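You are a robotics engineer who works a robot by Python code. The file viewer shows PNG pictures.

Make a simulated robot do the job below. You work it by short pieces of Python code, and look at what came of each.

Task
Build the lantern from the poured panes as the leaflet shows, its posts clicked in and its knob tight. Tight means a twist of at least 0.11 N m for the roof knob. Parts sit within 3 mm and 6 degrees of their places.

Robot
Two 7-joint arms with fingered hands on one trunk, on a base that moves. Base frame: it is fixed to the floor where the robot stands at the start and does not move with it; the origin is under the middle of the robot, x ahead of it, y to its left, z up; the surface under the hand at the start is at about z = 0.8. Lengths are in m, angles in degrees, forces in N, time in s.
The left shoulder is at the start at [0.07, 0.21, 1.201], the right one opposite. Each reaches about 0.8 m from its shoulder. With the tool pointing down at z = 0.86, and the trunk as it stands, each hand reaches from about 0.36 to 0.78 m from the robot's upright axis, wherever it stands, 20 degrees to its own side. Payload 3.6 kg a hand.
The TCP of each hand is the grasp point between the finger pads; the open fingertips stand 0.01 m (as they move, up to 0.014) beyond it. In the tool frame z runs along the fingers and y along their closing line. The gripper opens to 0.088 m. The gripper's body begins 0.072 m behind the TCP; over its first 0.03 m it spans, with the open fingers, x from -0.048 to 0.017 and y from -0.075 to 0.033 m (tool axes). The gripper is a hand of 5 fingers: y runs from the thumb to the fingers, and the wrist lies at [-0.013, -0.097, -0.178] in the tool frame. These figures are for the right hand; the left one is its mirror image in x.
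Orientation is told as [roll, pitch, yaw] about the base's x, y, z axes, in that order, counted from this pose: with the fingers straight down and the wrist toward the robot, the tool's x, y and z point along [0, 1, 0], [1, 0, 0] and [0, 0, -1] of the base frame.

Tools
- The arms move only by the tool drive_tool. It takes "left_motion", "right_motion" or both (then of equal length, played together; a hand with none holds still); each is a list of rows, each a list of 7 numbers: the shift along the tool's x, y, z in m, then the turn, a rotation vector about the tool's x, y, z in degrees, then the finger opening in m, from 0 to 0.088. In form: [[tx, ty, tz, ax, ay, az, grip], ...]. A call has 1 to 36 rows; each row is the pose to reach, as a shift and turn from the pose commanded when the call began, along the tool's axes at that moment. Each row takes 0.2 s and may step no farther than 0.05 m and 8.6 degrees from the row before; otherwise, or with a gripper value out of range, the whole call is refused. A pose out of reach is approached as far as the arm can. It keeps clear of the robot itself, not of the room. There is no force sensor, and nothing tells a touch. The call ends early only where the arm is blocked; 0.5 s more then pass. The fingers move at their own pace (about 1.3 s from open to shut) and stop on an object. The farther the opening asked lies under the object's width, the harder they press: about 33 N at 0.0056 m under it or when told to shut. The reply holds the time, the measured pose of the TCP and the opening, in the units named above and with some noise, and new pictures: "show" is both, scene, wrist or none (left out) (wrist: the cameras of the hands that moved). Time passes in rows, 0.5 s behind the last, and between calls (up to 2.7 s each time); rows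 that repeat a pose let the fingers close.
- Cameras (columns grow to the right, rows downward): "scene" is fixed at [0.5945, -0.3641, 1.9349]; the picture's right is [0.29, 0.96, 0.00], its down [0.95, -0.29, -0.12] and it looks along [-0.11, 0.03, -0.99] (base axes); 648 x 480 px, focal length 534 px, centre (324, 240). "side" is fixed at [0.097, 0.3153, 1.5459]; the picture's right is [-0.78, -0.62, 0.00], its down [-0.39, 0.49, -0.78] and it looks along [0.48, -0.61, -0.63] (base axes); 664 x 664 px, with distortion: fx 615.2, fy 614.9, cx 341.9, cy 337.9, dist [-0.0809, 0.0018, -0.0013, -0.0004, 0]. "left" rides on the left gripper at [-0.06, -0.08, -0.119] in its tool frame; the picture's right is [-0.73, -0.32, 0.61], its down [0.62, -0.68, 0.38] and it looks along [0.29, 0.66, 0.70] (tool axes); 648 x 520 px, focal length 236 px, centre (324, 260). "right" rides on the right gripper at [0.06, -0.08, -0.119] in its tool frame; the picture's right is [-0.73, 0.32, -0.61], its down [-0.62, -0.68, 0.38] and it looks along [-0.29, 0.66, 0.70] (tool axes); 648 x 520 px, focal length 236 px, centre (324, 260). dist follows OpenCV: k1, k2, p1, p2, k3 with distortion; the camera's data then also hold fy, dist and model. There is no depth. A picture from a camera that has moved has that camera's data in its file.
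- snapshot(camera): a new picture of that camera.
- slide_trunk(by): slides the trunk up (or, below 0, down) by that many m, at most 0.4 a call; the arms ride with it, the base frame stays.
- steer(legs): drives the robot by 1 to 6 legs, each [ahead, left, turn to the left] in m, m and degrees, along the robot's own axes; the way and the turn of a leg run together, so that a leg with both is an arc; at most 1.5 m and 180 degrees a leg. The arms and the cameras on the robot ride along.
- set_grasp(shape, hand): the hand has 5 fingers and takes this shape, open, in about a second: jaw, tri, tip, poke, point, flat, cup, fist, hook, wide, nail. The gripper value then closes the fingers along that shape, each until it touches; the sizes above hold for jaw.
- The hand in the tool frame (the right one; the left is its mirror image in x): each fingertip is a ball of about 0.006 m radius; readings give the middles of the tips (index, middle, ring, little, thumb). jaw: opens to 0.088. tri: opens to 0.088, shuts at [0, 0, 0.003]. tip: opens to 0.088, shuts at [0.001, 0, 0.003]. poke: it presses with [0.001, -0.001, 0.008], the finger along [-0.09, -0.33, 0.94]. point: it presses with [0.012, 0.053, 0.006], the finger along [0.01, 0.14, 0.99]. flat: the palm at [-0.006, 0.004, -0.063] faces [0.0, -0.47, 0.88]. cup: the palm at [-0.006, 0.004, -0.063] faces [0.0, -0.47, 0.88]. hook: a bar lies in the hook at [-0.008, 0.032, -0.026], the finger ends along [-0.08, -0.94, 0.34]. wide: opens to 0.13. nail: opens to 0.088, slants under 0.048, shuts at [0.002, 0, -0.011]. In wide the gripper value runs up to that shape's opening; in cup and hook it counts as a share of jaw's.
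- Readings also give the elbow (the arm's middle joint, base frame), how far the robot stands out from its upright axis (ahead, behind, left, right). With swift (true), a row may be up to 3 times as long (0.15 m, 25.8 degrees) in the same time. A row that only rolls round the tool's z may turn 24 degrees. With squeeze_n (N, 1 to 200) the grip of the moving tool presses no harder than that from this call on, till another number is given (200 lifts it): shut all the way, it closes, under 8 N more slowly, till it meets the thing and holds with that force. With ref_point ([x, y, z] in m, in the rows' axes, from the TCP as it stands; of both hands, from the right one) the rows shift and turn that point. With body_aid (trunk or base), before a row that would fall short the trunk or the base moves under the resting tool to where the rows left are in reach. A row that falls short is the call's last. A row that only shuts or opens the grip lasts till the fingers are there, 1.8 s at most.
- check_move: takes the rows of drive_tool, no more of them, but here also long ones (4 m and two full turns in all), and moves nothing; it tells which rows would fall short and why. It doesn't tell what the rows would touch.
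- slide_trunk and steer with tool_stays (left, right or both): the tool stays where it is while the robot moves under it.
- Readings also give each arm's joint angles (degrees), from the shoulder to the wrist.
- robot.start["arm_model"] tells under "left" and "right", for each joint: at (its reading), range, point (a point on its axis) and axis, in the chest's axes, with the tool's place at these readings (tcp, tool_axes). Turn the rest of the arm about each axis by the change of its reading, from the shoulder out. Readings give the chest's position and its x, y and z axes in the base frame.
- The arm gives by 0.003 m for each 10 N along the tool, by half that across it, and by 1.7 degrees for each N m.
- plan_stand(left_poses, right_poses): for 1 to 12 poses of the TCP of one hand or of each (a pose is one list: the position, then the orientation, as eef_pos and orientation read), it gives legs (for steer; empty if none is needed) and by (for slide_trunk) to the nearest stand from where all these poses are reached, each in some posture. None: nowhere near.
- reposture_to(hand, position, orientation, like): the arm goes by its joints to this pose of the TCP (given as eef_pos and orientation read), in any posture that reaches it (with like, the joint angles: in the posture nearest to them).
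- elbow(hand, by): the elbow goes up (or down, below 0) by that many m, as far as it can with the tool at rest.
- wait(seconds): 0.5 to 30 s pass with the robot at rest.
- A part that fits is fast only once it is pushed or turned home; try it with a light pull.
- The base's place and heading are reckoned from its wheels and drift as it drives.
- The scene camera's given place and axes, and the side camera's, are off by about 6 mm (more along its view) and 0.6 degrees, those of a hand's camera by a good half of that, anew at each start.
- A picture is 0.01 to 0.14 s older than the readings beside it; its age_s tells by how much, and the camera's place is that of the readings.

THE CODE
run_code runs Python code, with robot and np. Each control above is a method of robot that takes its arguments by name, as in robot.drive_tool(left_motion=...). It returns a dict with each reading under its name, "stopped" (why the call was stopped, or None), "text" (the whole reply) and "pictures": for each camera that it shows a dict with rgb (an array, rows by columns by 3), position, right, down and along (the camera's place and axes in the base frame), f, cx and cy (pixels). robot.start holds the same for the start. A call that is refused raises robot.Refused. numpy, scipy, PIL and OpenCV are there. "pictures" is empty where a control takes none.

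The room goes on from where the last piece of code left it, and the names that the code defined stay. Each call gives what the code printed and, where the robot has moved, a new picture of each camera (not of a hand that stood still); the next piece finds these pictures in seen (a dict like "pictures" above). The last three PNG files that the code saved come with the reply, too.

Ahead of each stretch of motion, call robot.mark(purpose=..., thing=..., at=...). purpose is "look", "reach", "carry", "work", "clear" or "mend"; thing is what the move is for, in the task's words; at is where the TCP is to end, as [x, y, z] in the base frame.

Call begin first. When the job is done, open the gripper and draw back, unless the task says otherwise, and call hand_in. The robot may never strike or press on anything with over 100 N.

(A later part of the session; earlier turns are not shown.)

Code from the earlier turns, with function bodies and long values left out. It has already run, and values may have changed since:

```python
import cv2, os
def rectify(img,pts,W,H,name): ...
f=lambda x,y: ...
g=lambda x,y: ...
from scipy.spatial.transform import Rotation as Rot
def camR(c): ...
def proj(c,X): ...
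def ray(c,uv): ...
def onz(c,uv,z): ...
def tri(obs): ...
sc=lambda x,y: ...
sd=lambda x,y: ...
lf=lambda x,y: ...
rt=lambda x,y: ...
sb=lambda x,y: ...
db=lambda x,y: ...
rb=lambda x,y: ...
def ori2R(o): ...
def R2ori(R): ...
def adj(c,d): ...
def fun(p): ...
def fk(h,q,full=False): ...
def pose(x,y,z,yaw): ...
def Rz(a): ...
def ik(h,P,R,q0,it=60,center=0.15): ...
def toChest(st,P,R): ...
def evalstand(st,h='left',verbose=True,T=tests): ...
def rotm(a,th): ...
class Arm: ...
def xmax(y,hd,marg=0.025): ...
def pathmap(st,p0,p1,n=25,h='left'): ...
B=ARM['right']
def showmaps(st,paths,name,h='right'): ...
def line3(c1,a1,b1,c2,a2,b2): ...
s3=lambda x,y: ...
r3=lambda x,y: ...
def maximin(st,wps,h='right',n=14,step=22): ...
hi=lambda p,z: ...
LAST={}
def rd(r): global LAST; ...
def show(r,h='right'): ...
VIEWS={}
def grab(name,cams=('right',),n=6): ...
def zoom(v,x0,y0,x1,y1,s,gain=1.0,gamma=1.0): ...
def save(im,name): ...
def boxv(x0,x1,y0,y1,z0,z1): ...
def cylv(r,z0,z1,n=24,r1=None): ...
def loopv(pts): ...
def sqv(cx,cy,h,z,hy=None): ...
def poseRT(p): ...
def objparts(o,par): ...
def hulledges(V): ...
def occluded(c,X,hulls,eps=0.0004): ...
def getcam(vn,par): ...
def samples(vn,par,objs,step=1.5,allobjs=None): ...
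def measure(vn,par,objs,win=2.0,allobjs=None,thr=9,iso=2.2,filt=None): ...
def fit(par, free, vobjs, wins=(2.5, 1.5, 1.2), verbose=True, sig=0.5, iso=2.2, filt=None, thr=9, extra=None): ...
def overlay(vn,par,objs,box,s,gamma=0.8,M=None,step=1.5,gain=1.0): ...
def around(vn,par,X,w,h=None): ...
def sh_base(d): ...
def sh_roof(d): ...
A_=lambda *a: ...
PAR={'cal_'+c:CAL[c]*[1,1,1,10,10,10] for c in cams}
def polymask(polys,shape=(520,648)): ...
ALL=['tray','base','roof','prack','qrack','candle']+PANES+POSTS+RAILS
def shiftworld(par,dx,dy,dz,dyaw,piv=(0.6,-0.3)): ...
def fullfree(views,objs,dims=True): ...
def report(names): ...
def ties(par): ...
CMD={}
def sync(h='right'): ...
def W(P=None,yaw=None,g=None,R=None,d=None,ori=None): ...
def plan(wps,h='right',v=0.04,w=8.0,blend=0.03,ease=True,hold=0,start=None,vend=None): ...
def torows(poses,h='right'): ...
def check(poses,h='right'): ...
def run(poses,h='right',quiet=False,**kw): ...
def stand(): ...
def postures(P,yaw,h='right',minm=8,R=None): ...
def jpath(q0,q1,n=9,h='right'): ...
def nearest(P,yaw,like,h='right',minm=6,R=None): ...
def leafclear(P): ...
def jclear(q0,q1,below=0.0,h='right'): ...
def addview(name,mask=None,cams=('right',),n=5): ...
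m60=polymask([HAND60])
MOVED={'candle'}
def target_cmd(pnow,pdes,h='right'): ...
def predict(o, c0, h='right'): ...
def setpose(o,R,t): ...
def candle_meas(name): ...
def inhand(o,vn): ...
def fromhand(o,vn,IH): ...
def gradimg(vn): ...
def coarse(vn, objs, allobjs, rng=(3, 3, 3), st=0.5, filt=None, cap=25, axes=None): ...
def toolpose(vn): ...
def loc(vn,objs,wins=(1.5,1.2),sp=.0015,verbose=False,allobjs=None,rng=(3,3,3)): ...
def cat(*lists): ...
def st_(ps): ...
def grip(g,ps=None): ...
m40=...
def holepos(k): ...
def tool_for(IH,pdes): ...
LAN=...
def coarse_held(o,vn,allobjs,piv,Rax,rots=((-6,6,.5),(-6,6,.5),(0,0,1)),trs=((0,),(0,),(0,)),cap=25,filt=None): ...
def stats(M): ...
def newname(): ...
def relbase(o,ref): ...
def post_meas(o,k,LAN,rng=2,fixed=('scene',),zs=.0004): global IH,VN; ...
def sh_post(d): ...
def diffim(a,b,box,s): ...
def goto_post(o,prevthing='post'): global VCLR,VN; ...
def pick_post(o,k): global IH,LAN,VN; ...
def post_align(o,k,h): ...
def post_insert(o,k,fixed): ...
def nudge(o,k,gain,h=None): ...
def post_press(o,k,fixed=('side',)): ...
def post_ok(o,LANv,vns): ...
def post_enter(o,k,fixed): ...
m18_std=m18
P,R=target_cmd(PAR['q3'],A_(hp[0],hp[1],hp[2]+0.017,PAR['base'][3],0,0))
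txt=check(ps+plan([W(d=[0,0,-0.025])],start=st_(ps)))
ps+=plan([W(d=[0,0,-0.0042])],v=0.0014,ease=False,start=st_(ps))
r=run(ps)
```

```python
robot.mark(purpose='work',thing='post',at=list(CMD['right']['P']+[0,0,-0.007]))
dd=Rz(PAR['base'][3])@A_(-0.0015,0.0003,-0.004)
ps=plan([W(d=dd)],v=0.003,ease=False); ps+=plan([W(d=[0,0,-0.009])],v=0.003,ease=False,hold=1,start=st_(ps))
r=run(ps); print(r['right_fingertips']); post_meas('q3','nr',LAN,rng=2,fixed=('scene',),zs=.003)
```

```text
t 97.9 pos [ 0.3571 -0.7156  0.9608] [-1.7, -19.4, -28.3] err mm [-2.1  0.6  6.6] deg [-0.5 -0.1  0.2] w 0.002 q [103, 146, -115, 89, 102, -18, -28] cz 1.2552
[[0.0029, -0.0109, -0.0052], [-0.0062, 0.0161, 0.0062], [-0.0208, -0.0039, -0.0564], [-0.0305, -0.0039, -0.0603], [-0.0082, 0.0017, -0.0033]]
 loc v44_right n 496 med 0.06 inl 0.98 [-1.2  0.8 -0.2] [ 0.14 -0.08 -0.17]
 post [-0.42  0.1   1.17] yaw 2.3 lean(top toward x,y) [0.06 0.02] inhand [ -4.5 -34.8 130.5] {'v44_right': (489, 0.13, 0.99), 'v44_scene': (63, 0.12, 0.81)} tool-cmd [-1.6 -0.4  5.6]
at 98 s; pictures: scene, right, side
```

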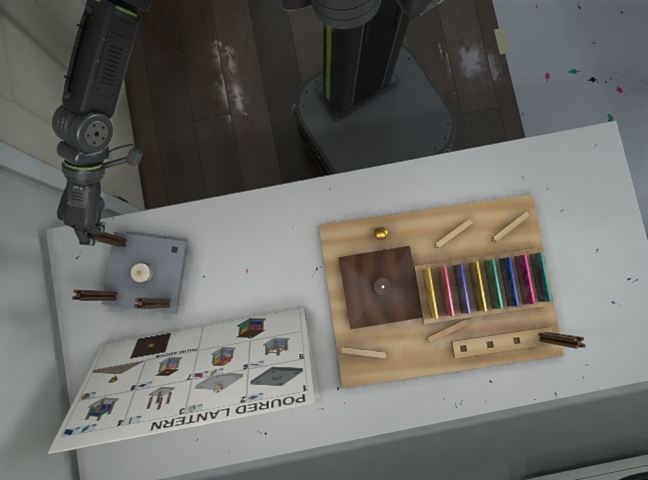

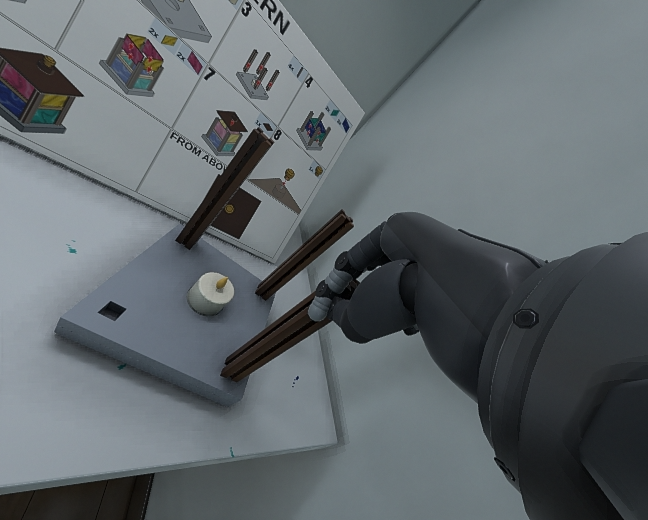

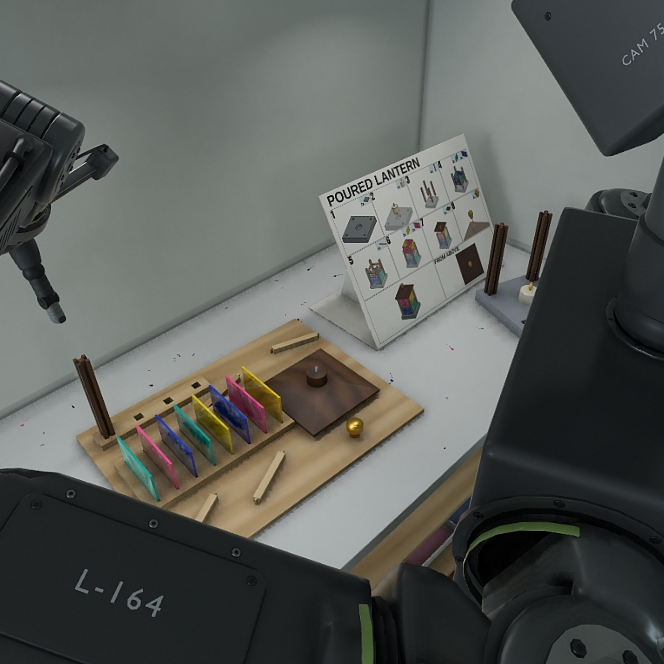

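```python
r=run(plan([W(d=[0,0,0.0098])],v=0.004,ease=False,hold=1)); print(r['right_fingertips']); post_meas('q3','nr',LAN,rng=2,fixed=('scene',),zs=.003)
```

```text
t 98.9 pos [ 0.3599 -0.719   0.9638] [-1.4, -18.8, -28.4] err mm [ 0.7 -2.8 -0.2] deg [0.  0.3 0.2] w 0.0016 q [99, 145, -115, 90, 105, -16, -28] cz 1.2566
[[0.0029, -0.0109, -0.0052], [-0.0062, 0.0161, 0.0062], [-0.0208, -0.0039, -0.0564], [-0.0305, -0.0039, -0.0603], [-0.0076, 0.0016, -0.0019]]
 loc v45_right n 515 med 0.09 inl 0.98 [-0.8  3.4 -0.8] [0.34 0.21 0.07]
 post [-0.43 -0.03  1.52] yaw 2.3 lean(top toward x,y) [ 0.64 -0.26] inhand [ -5.1 -35.1 130.9] {'v45_right': (484, 0.11, 0.98), 'v45_scene': (62, 0.11, 0.84)} tool-cmd [-1.2 -0.9 -3.3]
at 99 s; pictures: scene, side
```

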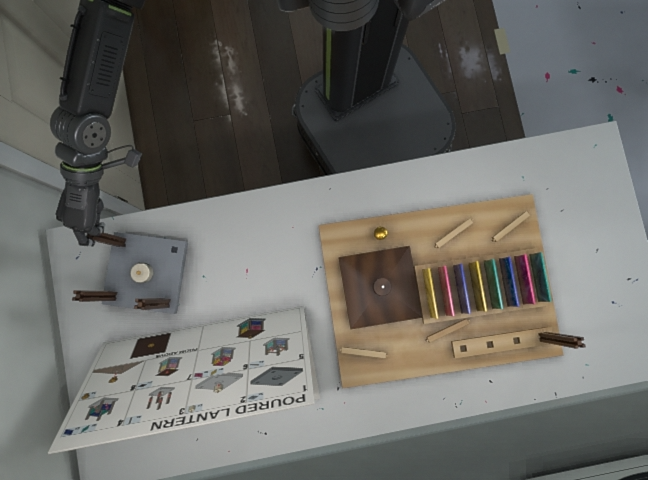

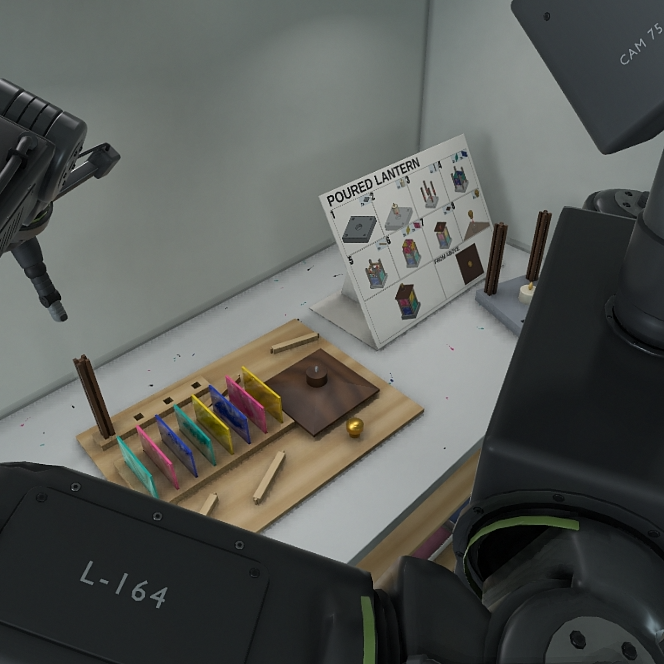

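```python
m18=m18_std
def goto_post(o,relax=0.0028,prevthing='post'):
    global VN,VCLR
    q=PAR[o]
    p1=plan([W(d=[0,0,-relax])],v=0.002,ease=False); p1+=grip(0.048,p1); p1+=plan([W(d=[0,0,0.047])],start=st_(p1),v=0.025,ease=False)
    e=p1[-1][0]
    p2=plan([W(e+[0.04,0.07,0.015],-21),W([0.57,-0.43,1.025],-10),W([0.70,-0.20,1.03],-8),W([q[0],q[1],1.005],q[3],0.04)],start=st_(p1))
    txt=check(p1+p2+plan([W(d=[0,0,-0.045])],start=st_(p2))); print(len(p1+p2),txt.split('\n')[0])
    assert txt.startswith('every')
    robot.mark(purpose='clear',thing=prevthing,at=list(e))
    run(p1); n=newname(); addview(n,m40|m60,n=4); VCLR=n+'_right'
    robot.mark(purpose='reach',thing='post',at=[q[0],q[1],0.96])
    run(p2); n=newname(); addview(n,m40,n=4); VN=n+'_right'
    TR=[x for x in ALL if x not in MOVED and x!='base']
    loc(VN,[x for x in TR if x!=o],allobjs=TR)
    old=PAR[o].copy()
    M,SD=fit(PAR,{o:([0,1],None,[.002,.002])},{VN:([o],TR)},verbose=False); print(' shift mm',np.round((PAR[o]-old)[:2]*1000,2),stats(M),'tool-cmd',np.round((toolpose(VN)[0]-CMD['right']['P'])*1000,1))
goto_post('q4',0.0036); V_q3=VCLR; loc(V_q3,['base'],allobjs=LAN)
print('q3',post_ok('q3',LAN,[V_q3]),relbase('q3',holepos('nr')))
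```

```text
30 every row is in reach
t 101.2 pos [ 0.3594 -0.718   1.0089] [-1.2, -19.0, -28.5] err mm [ 0.2 -1.8  1.5] deg [0.1 0.  0.2] w 0.0487 q [92, 146, -110, 94, 107, -16, -24] cz 1.2565
t 108.0 pos [0.798  0.0438 1.0033] [-0.2, 0.0, -9.4] err mm [-0.1  1.3 -1.7] deg [-0.2  0.  -0.2] w 0.0401 q [83, 11, -92, 49, 52, -68, 71] cz 1.2565
 loc v47_right n 1471 med 0.12 inl 0.93 [ 0.1 -1.   0.2] [-0.01  0.04 -0.09]
 shift mm [ 0.36 -0.64] {'v47_right': (131, 0.55, 0.43)} tool-cmd [ 1.4  0.5 -1.7]
 loc v46_right n 133 med 0.41 inl 0.57 [-1.2  0.4 -0.2] [-0.04 -0.06  0.  ]
q3 {'v46_right': (197, 0.46, 0.56)} (array([0.2 , 0.73, 1.63]), 'yaw 2.6', 'lean(top toward x,y)', array([ 0.42, -0.76]))
at 108 s; pictures: scene, right, side
```

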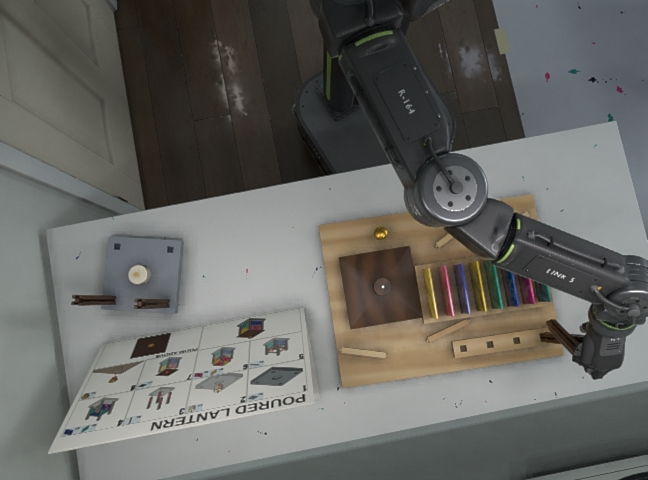

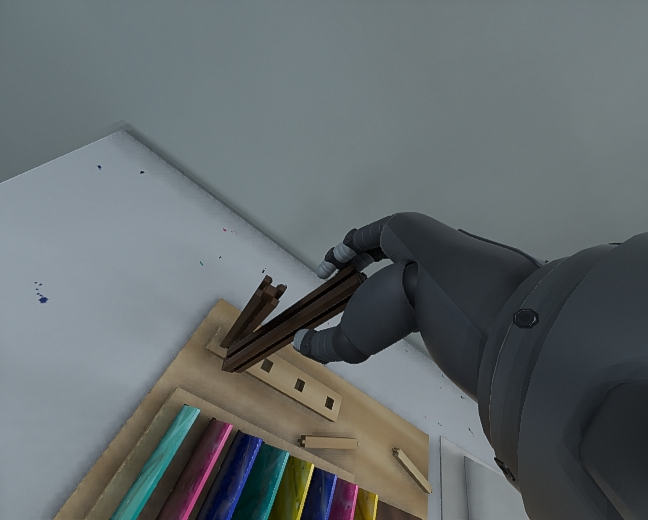

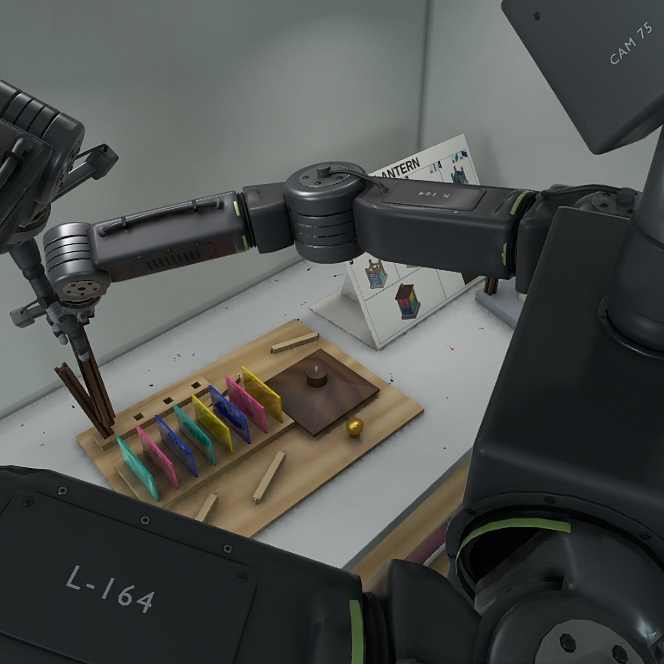

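```python
print(LAST['right_fingertips'])
n=newname(); G=grab(n,('right','side','scene','left'),5); VIEWS[n+'_right']['mask']=m40; NX=n
save(np.hstack([zoom(G['right'],195,225,395,395,4.5,1,.55),zoom(VIEWS['v46_right'],195,225,395,395,4.5,1,.55)]),'a.png')
save(np.hstack([zoom(G['side'],5,270,145,460,5,1,.6),zoom(G['scene'],520,280,648,390,6,1,.6).repeat(1,0)[:660].copy().__array__() if False else cv2.copyMakeBorder(zoom(G['scene'],520,280,648,390,6,1,.6),0,290,0,0,cv2.BORDER_CONSTANT)]),'b.png')
save(zoom(G['left'],330,120,600,330,4,1,.6),'c.png')
```

```text
[[0.007, 0.0259, 0.0024], [-0.0064, 0.0261, 0.0027], [-0.0212, -0.0061, -0.0476], [-0.0317, -0.0067, -0.0517], [0.0006, -0.0267, 0.0017]]
at 108 s; pictures: a.png, b.png, c.png
```

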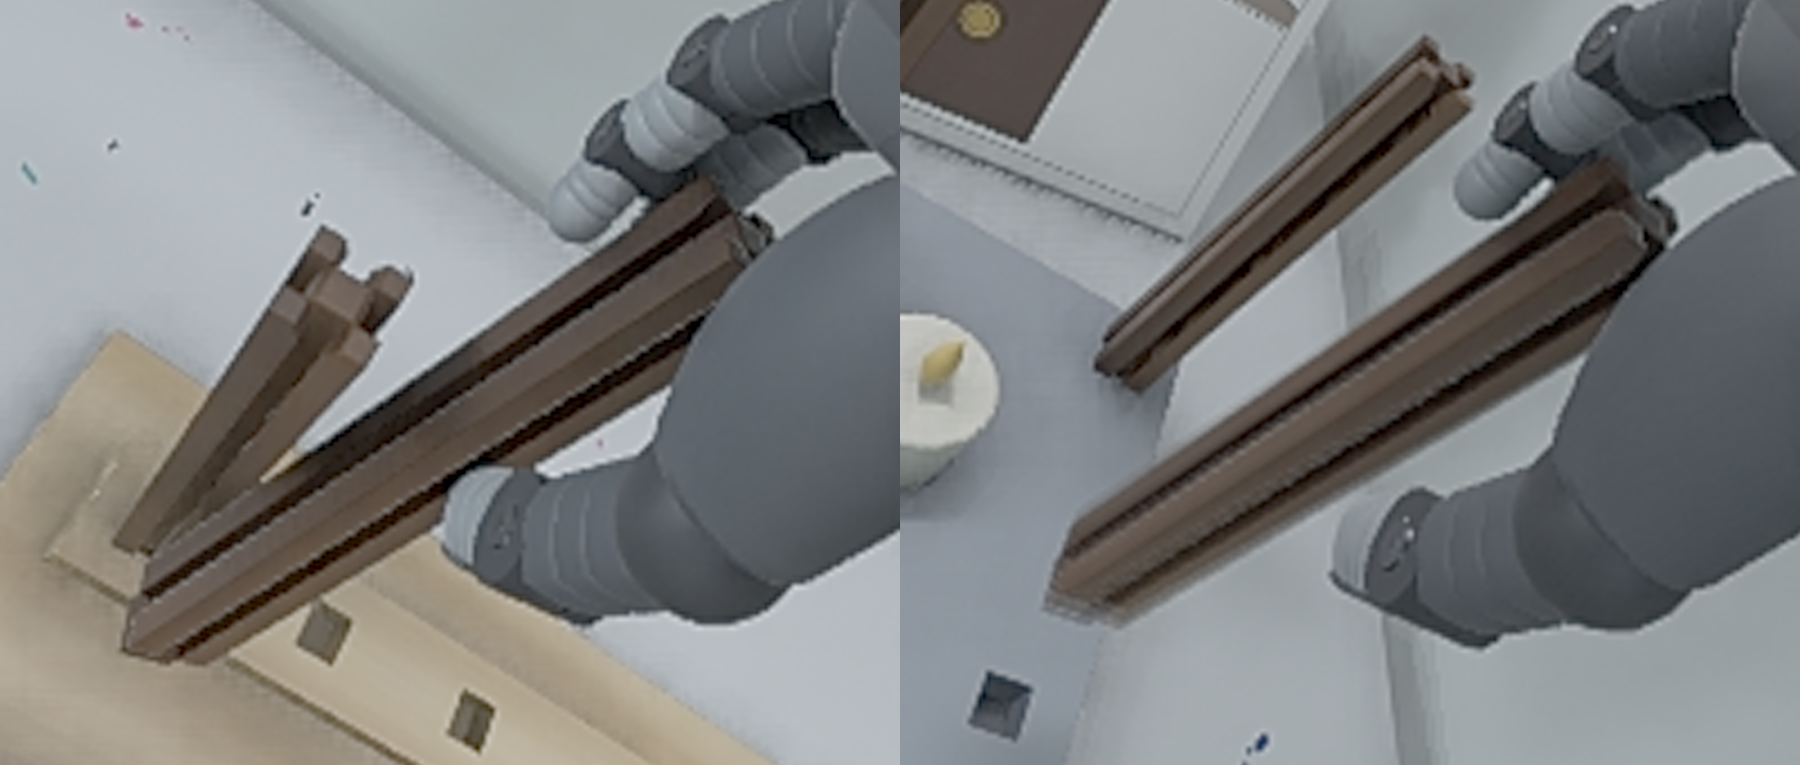

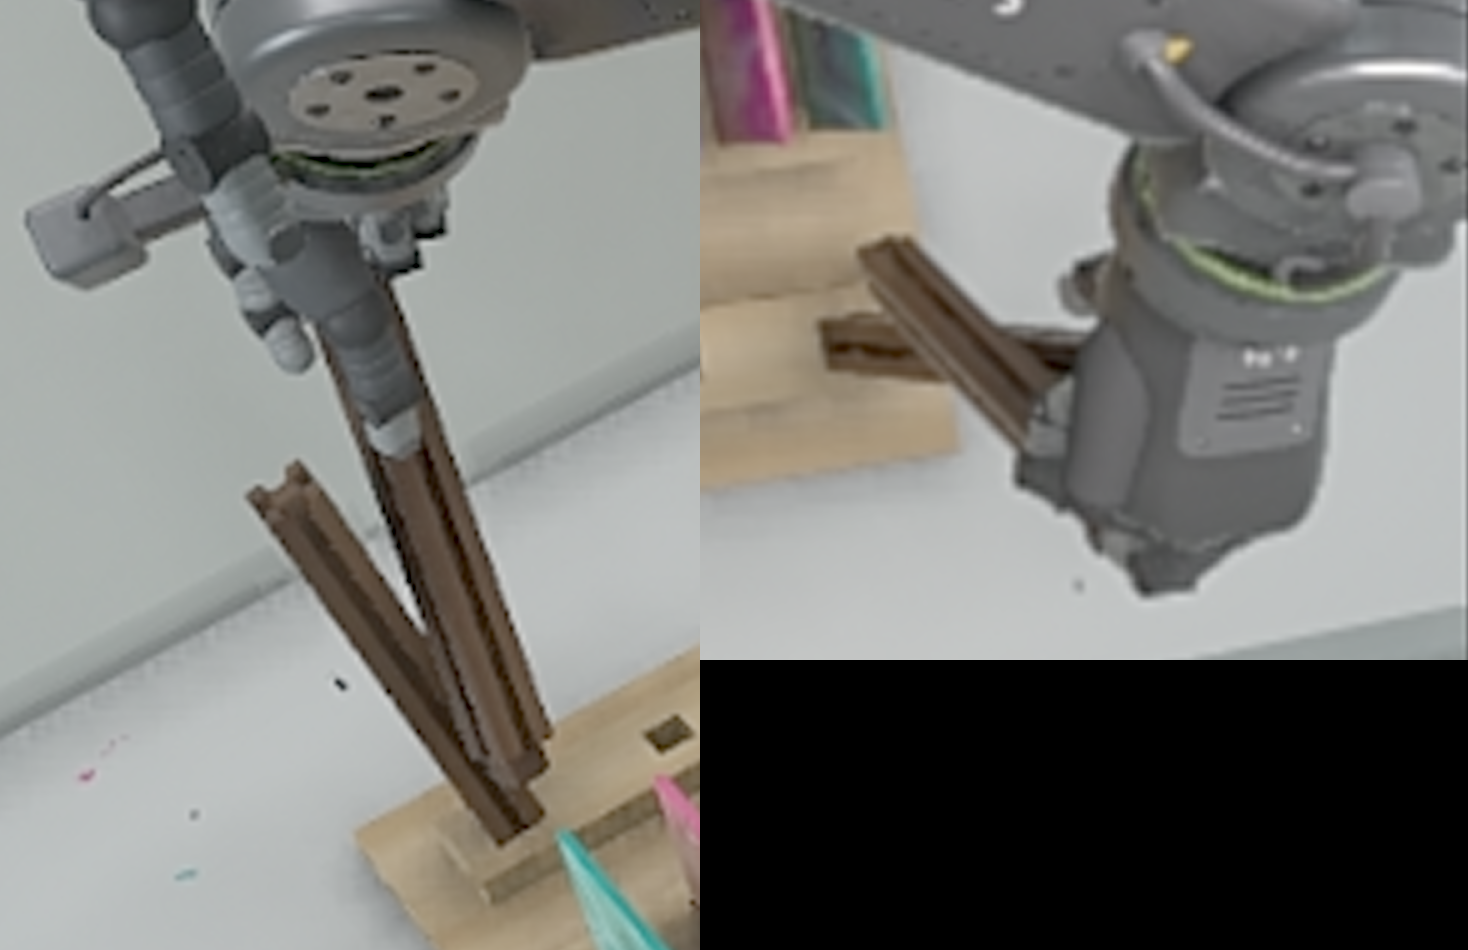

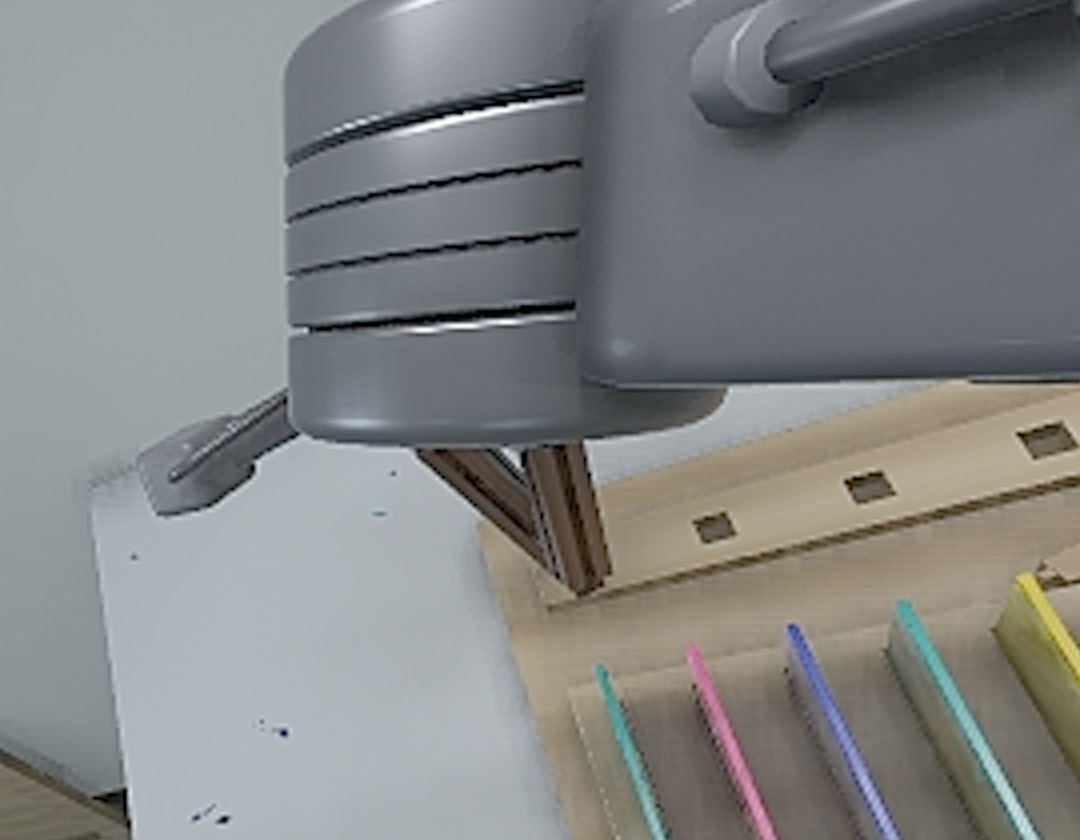

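```python
def place_by_ends(o,foot,top,yaw):
    z=(top-foot)/np.linalg.norm(top-foot); ax=np.cross([0,0,1],z)
    setpose(o,Rot.from_rotvec(ax/np.linalg.norm(ax)*np.arccos(z[2])).as_matrix()@Rz(yaw),foot)
def refine_free(o,vn,al,yr=20):
    for it in range(2):
        Rp,tp=poseRT(PAR[o]); c=tp+Rp@A_(0,0,0.08)
        g=coarse_held(o,vn,al,c,Rp,rots=((-2,2,1),(-2,2,1),(-yr,yr,4)),trs=((-2,-1,0,1,2),(-2,-1,0,1,2),(0,)))
    return g
R_,S_,C_,L_=[NX+'_'+c for c in ('right','side','scene','left')]
PAR['v_'+R_]=PAR['v_v47_right'].copy()
cr,cs,cc=getcam(R_,PAR),getcam(S_,PAR),getcam(C_,PAR)
za=lambda x,y:(195+x/4.5,225+y/4.5); zb=lambda x,y:(5+x/5,270+y/5); zc=lambda x,y:(520+(x-700)/6,280+y/6)
t4=tri([(cr,za(338,292)),(cs,zb(285,492))]); f3=tri([(cr,za(165,625)),(cs,zb(508,745)),(cc,zc(893,262))]); print(t4,f3)
Q4RACK=PAR['q4'].copy(); Q4RACK[:2]=[0.7981,0.0425]
place_by_ends('q4',Q4RACK[:3]+[0,0,0.002],t4[0],-9.2)
Pt,Rt=toolpose(R_); top3=onz(cr,za(740,228),1.02); 
v=ray(cr,za(742,228)); ts=np.linspace(.1,.25,300); X=cr['position']+np.outer(ts,v); top3=X[np.abs(np.linalg.norm(X-f3[0],axis=1)-0.156).argmin()]
top3=X[np.linalg.norm(X-(Pt+Rt@A_(-0.0064,0.022,-0.014)),axis=1).argmin()]; print(top3,np.linalg.norm(top3-f3[0]))
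place_by_ends('q3',f3[0],top3,-9)
TR=[x for x in ALL if x not in ('base','candle','q1','q2')]
VIEWS[R_]['mask']=polymask([[(648,228),(600,240),(550,256),(500,232),(460,222),(415,207),(388,210),(348,226),(314,268),(322,282),(350,262),(368,266),(366,282),(346,300),(338,324),(296,326),(290,346),(300,360),(322,368),(362,366),(420,336),(478,400),(520,520),(648,520)]])
print(refine_free('q3',R_,TR),refine_free('q4',R_,TR))
VIEWS[S_]['mask']=polymask([[(0,200),(664,100),(664,300),(120,300),(94,350),(88,366),(74,362),(50,345),(0,345)]],(664,664))|VIEWS['v1_side']['mask']
VIEWS[C_]['mask']=polymask([[(570,260),(648,260),(648,390),(572,390),(572,350),(582,335),(578,320)]],(480,648))
M,SD=fit(PAR,{o:(range(6),None,[.002,.002,.002,4,2,2]) for o in ('q3','q4')},{v:(['q3','q4'],TR) for v in (R_,S_,C_)},wins=(2,1.5,1.3,1.2),verbose=False); report(['q3','q4']); print(stats(M),inhand('q3',R_)[1])
save(np.hstack([overlay(R_,PAR,['q3','q4','qrack'],(195,235,385,385),4,.55),overlay(S_,PAR,['q3','q4','qrack'],(40,330,140,450),5,.6)]),'a.png')
def axis_pts(o,n=160):
    R,t=poseRT(PAR[o]); return t+np.outer(np.linspace(-0.012,0.156,n),R[:,2])
a,b_=axis_pts('q3'),axis_pts('q4'); Dm=np.linalg.norm(a[:,None]-b_[None],axis=2); i,j=np.unravel_index(Dm.argmin(),Dm.shape); print('closest axes',Dm.min(),a[i],b_[j])
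Rp,tp=poseRT(PAR['q3']); print('middle tip in post frame',Rp.T@(Pt+Rt@A_(*LAST['right_fingertips'][1])-tp),'index',Rp.T@(Pt+Rt@A_(*LAST['right_fingertips'][0])-tp))
```

```text
(array([0.805 , 0.0705, 0.9754]), [array([0.2815, 0.1704]), array([-0.4842,  0.3916])]) (array([0.7688, 0.0476, 0.8778]), [array([ 0.322 , -0.2925]), array([0.5789, 0.377 ]), array([ 0.65  , -0.4775])])
[0.8225 0.0298 1.0222] 0.1551019132161609
(array([-1.   , -1.   ,  0.   , -0.001,  0.001,  0.   ]), np.float64(16.862664516226182)) (array([ 0.   ,  0.   , -4.   ,  0.   , -0.001,  0.   ]), np.float64(18.954287525050898))
q3 [0.7722 0.0453 0.8753] [ 5.66  8.7  17.83]
q4 [0.7985 0.0432 0.8222] [ -9.42 -10.12   0.83]
{'v48_right': (917, 0.14, 0.92), 'v48_side': (600, 0.11, 0.98), 'v48_scene': (107, 0.29, 0.76)} [-0.0019 -0.0274  0.1279]
closest axes 0.02511506915910893 [0.7845 0.0407 0.9118] [0.8022 0.0581 0.9081]
middle tip in post frame [0.0096 0.0022 0.1359] index [0.0129 0.0151 0.1352]
at 108 s; pictures: a.png
```

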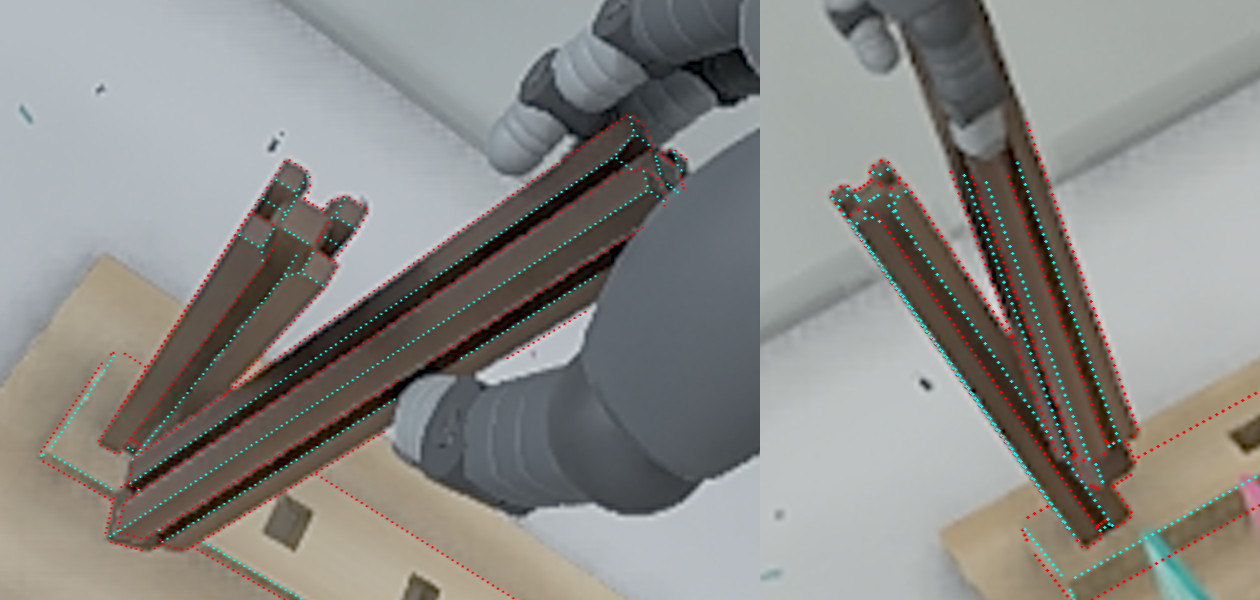

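```python
IH=inhand('q3',R_); mStuck=VIEWS[R_]['mask']
robot.mark(purpose='mend',thing='post stuck on the fingertip',at=list(CMD['right']['P']+[-0.022,-0.05,0]))
r=run(plan([W(d=[-0.022,-0.05,0.0])],v=0.008,hold=1)); print(r['right_fingertips'])
n=newname(); G=addview(n,mStuck,('right','side'),4); VN=n+'_right'; SV=n+'_side'; VIEWS[SV]['mask']=VIEWS['v1_side']['mask']
TR=[x for x in ALL if x not in ('base','candle','q1','q2')]
fromhand('q3',VN,IH); loc(VN,[x for x in TR if x not in('q3','q4')],allobjs=TR); fromhand('q3',VN,IH)
save(np.hstack([overlay(VN,PAR,['q3','q4','qrack'],(150,200,385,385),3.5,.55),overlay(SV,PAR,['q3','q4','qrack'],(40,320,170,449.5),5,.6)[:647]]),'a.png')
```

```text
t 110.5 pos [ 0.7767 -0.0086  1.0056] [-0.1, 0.0, -9.4] err mm [ 0.6 -1.1  0.6] deg [-0.1  0.  -0.2] w 0.0407 q [85, 25, -94, 69, 51, -71, 77] cz 1.2563
[[0.007, 0.0259, 0.0024], [-0.0073, 0.0253, 0.0032], [-0.0212, -0.0061, -0.0476], [-0.0317, -0.0067, -0.0517], [0.0006, -0.0267, 0.0017]]
 loc v49_right n 2033 med 0.12 inl 0.95 [-0.4 -1.8  1.2] [ 0.01  0.09 -0.11]
at 111 s; pictures: scene, right, side, a.png
```

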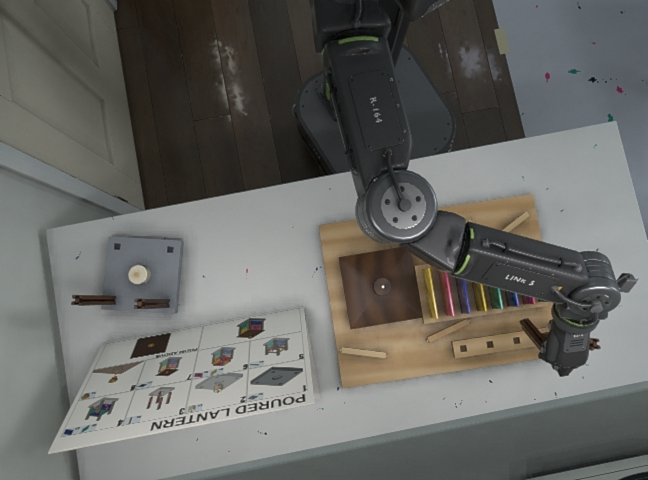

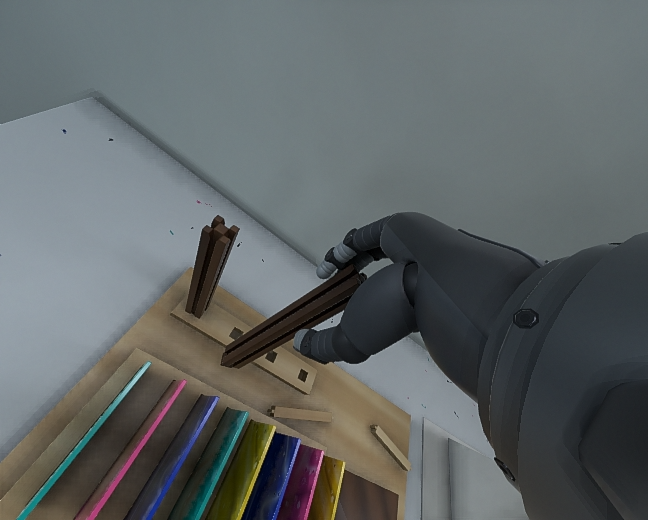

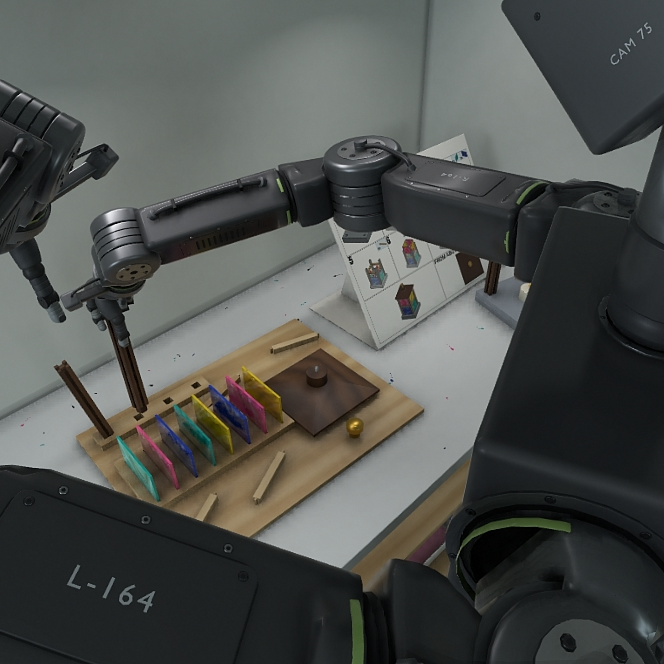

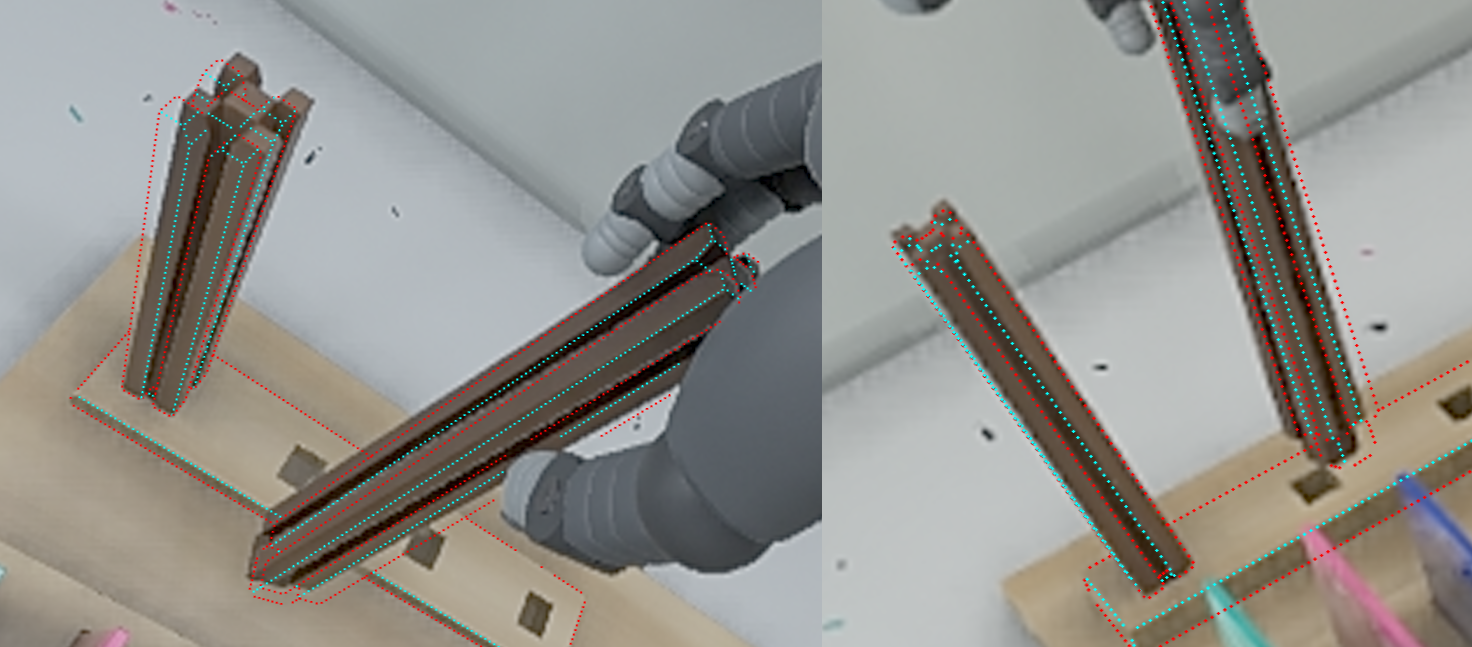

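```python
def held_meas(o,mask,refobjs,al,fixed=('side',),rng=3,zs=.001,yr=0,new=True,fmask=None):
    global IH,VN
    if new:
        n=newname(); addview(n,mask,('right',)+tuple(fixed),n=4); VN=n+'_right'
    vn=VN; n=vn[:-6]
    fromhand(o,vn,IH); loc(vn,refobjs,allobjs=al); fromhand(o,vn,IH); Pt,Rt=toolpose(vn); Rp,tp=poseRT(PAR[o])
    g,s=coarse_held(o,vn,al,Pt,Rp,rots=((-rng,rng,.4),(-rng,rng,.4),(-yr,yr,3)),trs=((-1,0,1),(-1,0,1),(0,)))
    vs=[vn]
    for c in fixed:
        v=n+'_'+c; VIEWS[v]['mask']=(fmask or {}).get(c); vs.append(v)
    M,SD=fit(PAR,{o:(range(6),None,[.002,.002,zs,3,1,1])},{vn:([o],al)},wins=(1.5,1.2),verbose=False)
    M,SD=fit(PAR,{o:(range(6),None,[.002,.002,zs,3,1,1])},{v:([o],al) for v in vs},wins=(1.3,1.2),verbose=False)
    IH=inhand(o,vn); print(' ',o,np.round(PAR[o][:3],4),np.round(PAR[o][3:],1),'inhand',np.round(IH[1]*1000,1),stats(M),'tool-cmd',np.round((Pt-CMD['right']['P'])*1000,1))
REF=[x for x in TR if x not in('q3','q4')]; FM={'side':VIEWS['v1_side']['mask']}
held_meas('q3',mStuck,REF,TR,yr=9,new=False,fmask=FM)
M,SD=fit(PAR,{'q4':(range(6),None,[.001,.001,.001,3,3,3])},{v:(['q4'],TR) for v in (VN,SV)},wins=(6,4,3,2,1.3),verbose=False); report(['q4']); print(stats(M))
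SOCK=A_(0.7818,-0.0662,0.8206)
P,R=target_cmd(PAR['q3'],A_(SOCK[0],SOCK[1],SOCK[2]+0.018,-8.6,0,0)); print(P,R2ori(R))
ps=plan([W(P+[0,0.004,0.018],R=R),W(P,R=R)],v=0.02,w=4,blend=0.01)
txt=check(ps+plan([W(d=[0,0,-0.018]),W(ori=[R2ori(R)[0],-48,R2ori(R)[2]])],start=st_(ps))); print(len(ps),txt.split('\n')[0]); assert txt.startswith('every')
robot.mark(purpose='mend',thing='post stuck on the fingertip',at=list(P+[0,0,-0.018]))
r=run(ps); held_meas('q3',mStuck,REF,TR,yr=3,fmask=FM); print((PAR['q3'][:3]-SOCK)*1000)
```

```text
loc v49_right n 2035 med 0.12 inl 0.95 [-0.4 -1.8  1.2] [ 0.01  0.09 -0.11]
  q3 [ 0.7543 -0.0038  0.8775] [ 5.8  9.7 16.3] inhand [  1.2 -24.5 128.4] {'v49_right': (697, 0.15, 0.92), 'v49_side': (360, 0.15, 0.91)} tool-cmd [ 2.3 -1.3  0.9]
q4 [0.7987 0.0432 0.8224] [-8.41 -9.5   2.51]
{'v49_right': (414, 0.11, 0.97), 'v49_side': (359, 0.13, 0.99)}
[ 0.7691 -0.0483  0.9662] [ -5.3123 -18.2273 -22.7107]
9 right hand would fall short: row 14, 15 (row 14: joint 3, 6 at its end (1 is at the shoulder); short by 0.002 m and 7.0 degrees; another posture of the arm reaches the last pose; with body_aid the robot looks for a place from which the rows are in reach)
Traceback (most recent call last):
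  File "code74", line 21, in <module>
    txt=check(ps+plan([W(d=[0,0,-0.018]),W(ori=[R2ori(R)[0],-48,R2ori(R)[2]])],start=st_(ps))); print(len(ps),txt.split('\n')[0]); assert txt.startswith('every')
                                                                                                                                          ~~~~~~~~~~~~~~^^^^^^^^^
AssertionError
at 111 s; pictures: scene, side
```

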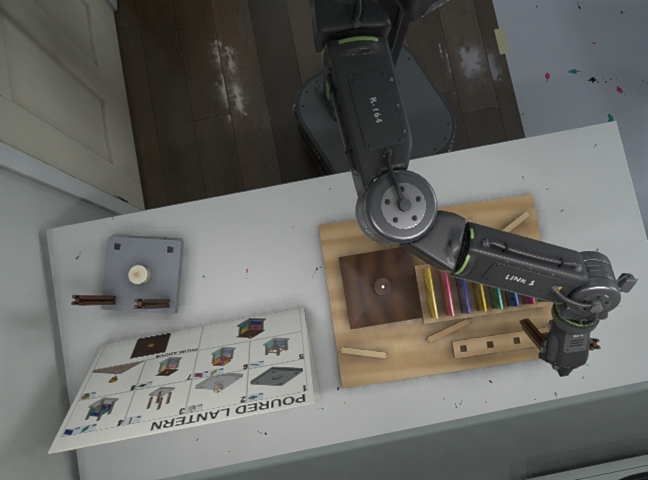

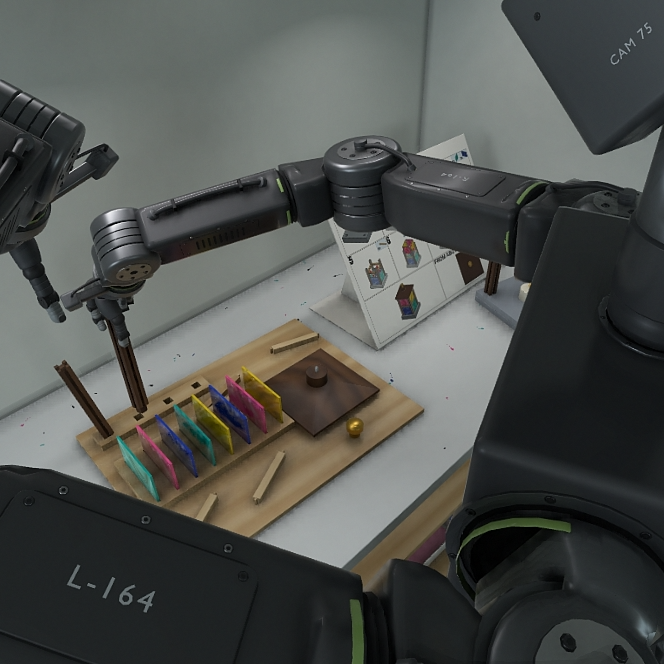

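```python
SOCKS={1:A_(0.7736,-0.1207,0.8206),2:A_(0.7818,-0.0662,0.8206),3:A_(0.7899,-0.0119,0.8206)}
def pry_pose(P,R,ppose,ang):
    Rp,tp=poseRT(ppose); piv=tp+Rp@A_(0.0095,0,0.156); D=Rot.from_rotvec(-np.radians(ang)*Rp[:,1]).as_matrix()
    return D@(P-piv)+piv,D@R
qc=np.array(LAST['right_joint angles'])
for k in (1,2):
  for yw in (-8.6,81.4):
    pp=A_(*SOCKS[k],yw,0,0); P,R=tool_for(IH,pp); out=[]
    for ang in (0,15,25,35):
        P2,R2=pry_pose(P,R,pp,ang); Q,m,el,d=B.solve(*toChest(stand(),P2,R2))
        ok=(Q[3,:,2]<0)&(Q[3,:,5]<0); mm=np.where(ok,m[3],-99); j=mm.argmax()
        out.append((ang,int(mm[j]),np.round(Q[3,j]).astype(int).tolist(),np.round(Rz(15.1)@el[j]+[stand()[0],stand()[1],stand()[3]],2).tolist()))
    print(k,yw,np.round(P2,3),np.round(R2ori(R2)),'wrist',np.round(P2+R2@B.wt,2))
    for o in out: print('    ',o)
```

```text
1 -8.6 [ 0.782 -0.107  0.941] [  8. -52. -31.] wrist [ 0.59 -0.04  0.97]
     (0, 10, [97, 23, -136, 82, 46, -70, 121], [0.51, -0.23, 1.27])
     (15, 19, [24, -3, -7, 82, -54, -60, 55], [0.34, -0.15, 0.99])
     (25, 22, [22, 0, -12, 79, -65, -56, 71], [0.34, -0.17, 0.98])
     (35, 25, [22, 2, -16, 73, -78, -55, 89], [0.34, -0.18, 0.98])
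1 81.4 [ 0.76  -0.113  0.941] [  8. -52.  59.] wrist [ 0.69 -0.3   0.97]
     (0, 41, [55, 51, -64, 69, 116, -39, -64], [0.43, -0.38, 1.15])
     (15, 36, [41, 45, -42, 62, 126, -45, -81], [0.41, -0.36, 1.1])
     (25, 29, [36, 38, -31, 55, 131, -51, -90], [0.41, -0.34, 1.07])
     (35, 23, [36, 34, -27, 46, 140, -58, -100], [0.41, -0.32, 1.06])
2 -8.6 [ 0.79  -0.053  0.941] [  8. -52. -31.] wrist [0.6  0.02 0.97]
     (0, 10, [95, 14, -134, 72, 51, -70, 118], [0.51, -0.19, 1.26])
     (15, 15, [30, -7, -12, 72, -59, -63, 62], [0.36, -0.13, 1.01])
     (25, 18, [29, -4, -17, 68, -69, -60, 77], [0.36, -0.14, 1.0])
     (35, 20, [29, -2, -21, 62, -80, -60, 94], [0.36, -0.15, 1.0])
2 81.4 [ 0.768 -0.058  0.941] [  8. -52.  59.] wrist [ 0.7  -0.25  0.97]
     (0, 45, [60, 45, -69, 67, 113, -35, -58], [0.45, -0.35, 1.15])
     (15, 39, [43, 38, -42, 61, 119, -42, -76], [0.43, -0.33, 1.09])
     (25, 33, [39, 32, -32, 54, 126, -47, -88], [0.42, -0.31, 1.07])
     (35, 27, [39, 28, -28, 45, 137, -53, -100], [0.42, -0.29, 1.06])
at 111 s; pictures: none, as the robot has not moved
```

```python
SOCK=SOCKS[2]
P,R=target_cmd(PAR['q3'],A_(SOCK[0],SOCK[1],SOCK[2]+0.018,81.4,0,0)); print(P,R2ori(R))
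ps=plan([W(P+[0,0.002,0.02],R=R),W(P,R=R)],v=0.02,w=7,blend=0.01)
P2,R2=pry_pose(P+[0,0,-0.018],R,A_(*SOCK,81.4,0,0),35)
txt=check(ps+plan([W(d=[0,0,-0.018]),W(P2,R=R2)],start=st_(ps))); print(len(ps),txt.split('\n')[0]); assert txt.startswith('every')
robot.mark(purpose='mend',thing='post stuck on the fingertip',at=list(P+[0,0,-0.018]))
r=run(ps); held_meas('q3',mStuck,REF,TR,rng=5,yr=6,fmask=FM); print((PAR['q3'][:3]-SOCK)*1000)
save(overlay(VN,PAR,TR,(150,200,385,420),4,.55),'a.png')
```

```text
[ 0.7639 -0.0789  0.9662] [ -5.3123 -18.2273  67.2893]
14 every row is in reach
t 114.0 pos [ 0.7642 -0.0798  0.9661] [-5.1, -18.2, 66.9] err mm [ 0.3 -0.9 -0.1] deg [ 0.1  0.2 -0.3] w 0.041 q [66, 48, -79, 70, 118, -32, -57] cz 1.2566
 loc v50_right n 1684 med 0.14 inl 0.95 [ 0.5  1.3 -0.7] [-0.03  0.05  0.14]
  q3 [ 0.7791 -0.069   0.8357] [84.7  0.8 -0.8] inhand [  3.5 -23.6 129. ] {'v50_right': (81, 0.39, 0.58), 'v50_side': (48, 0.52, 0.46)} tool-cmd [ 0.8 -3.6 -0.7]
[-2.6854 -2.8162 15.1103]
at 114 s; pictures: scene, right, side, a.png
```

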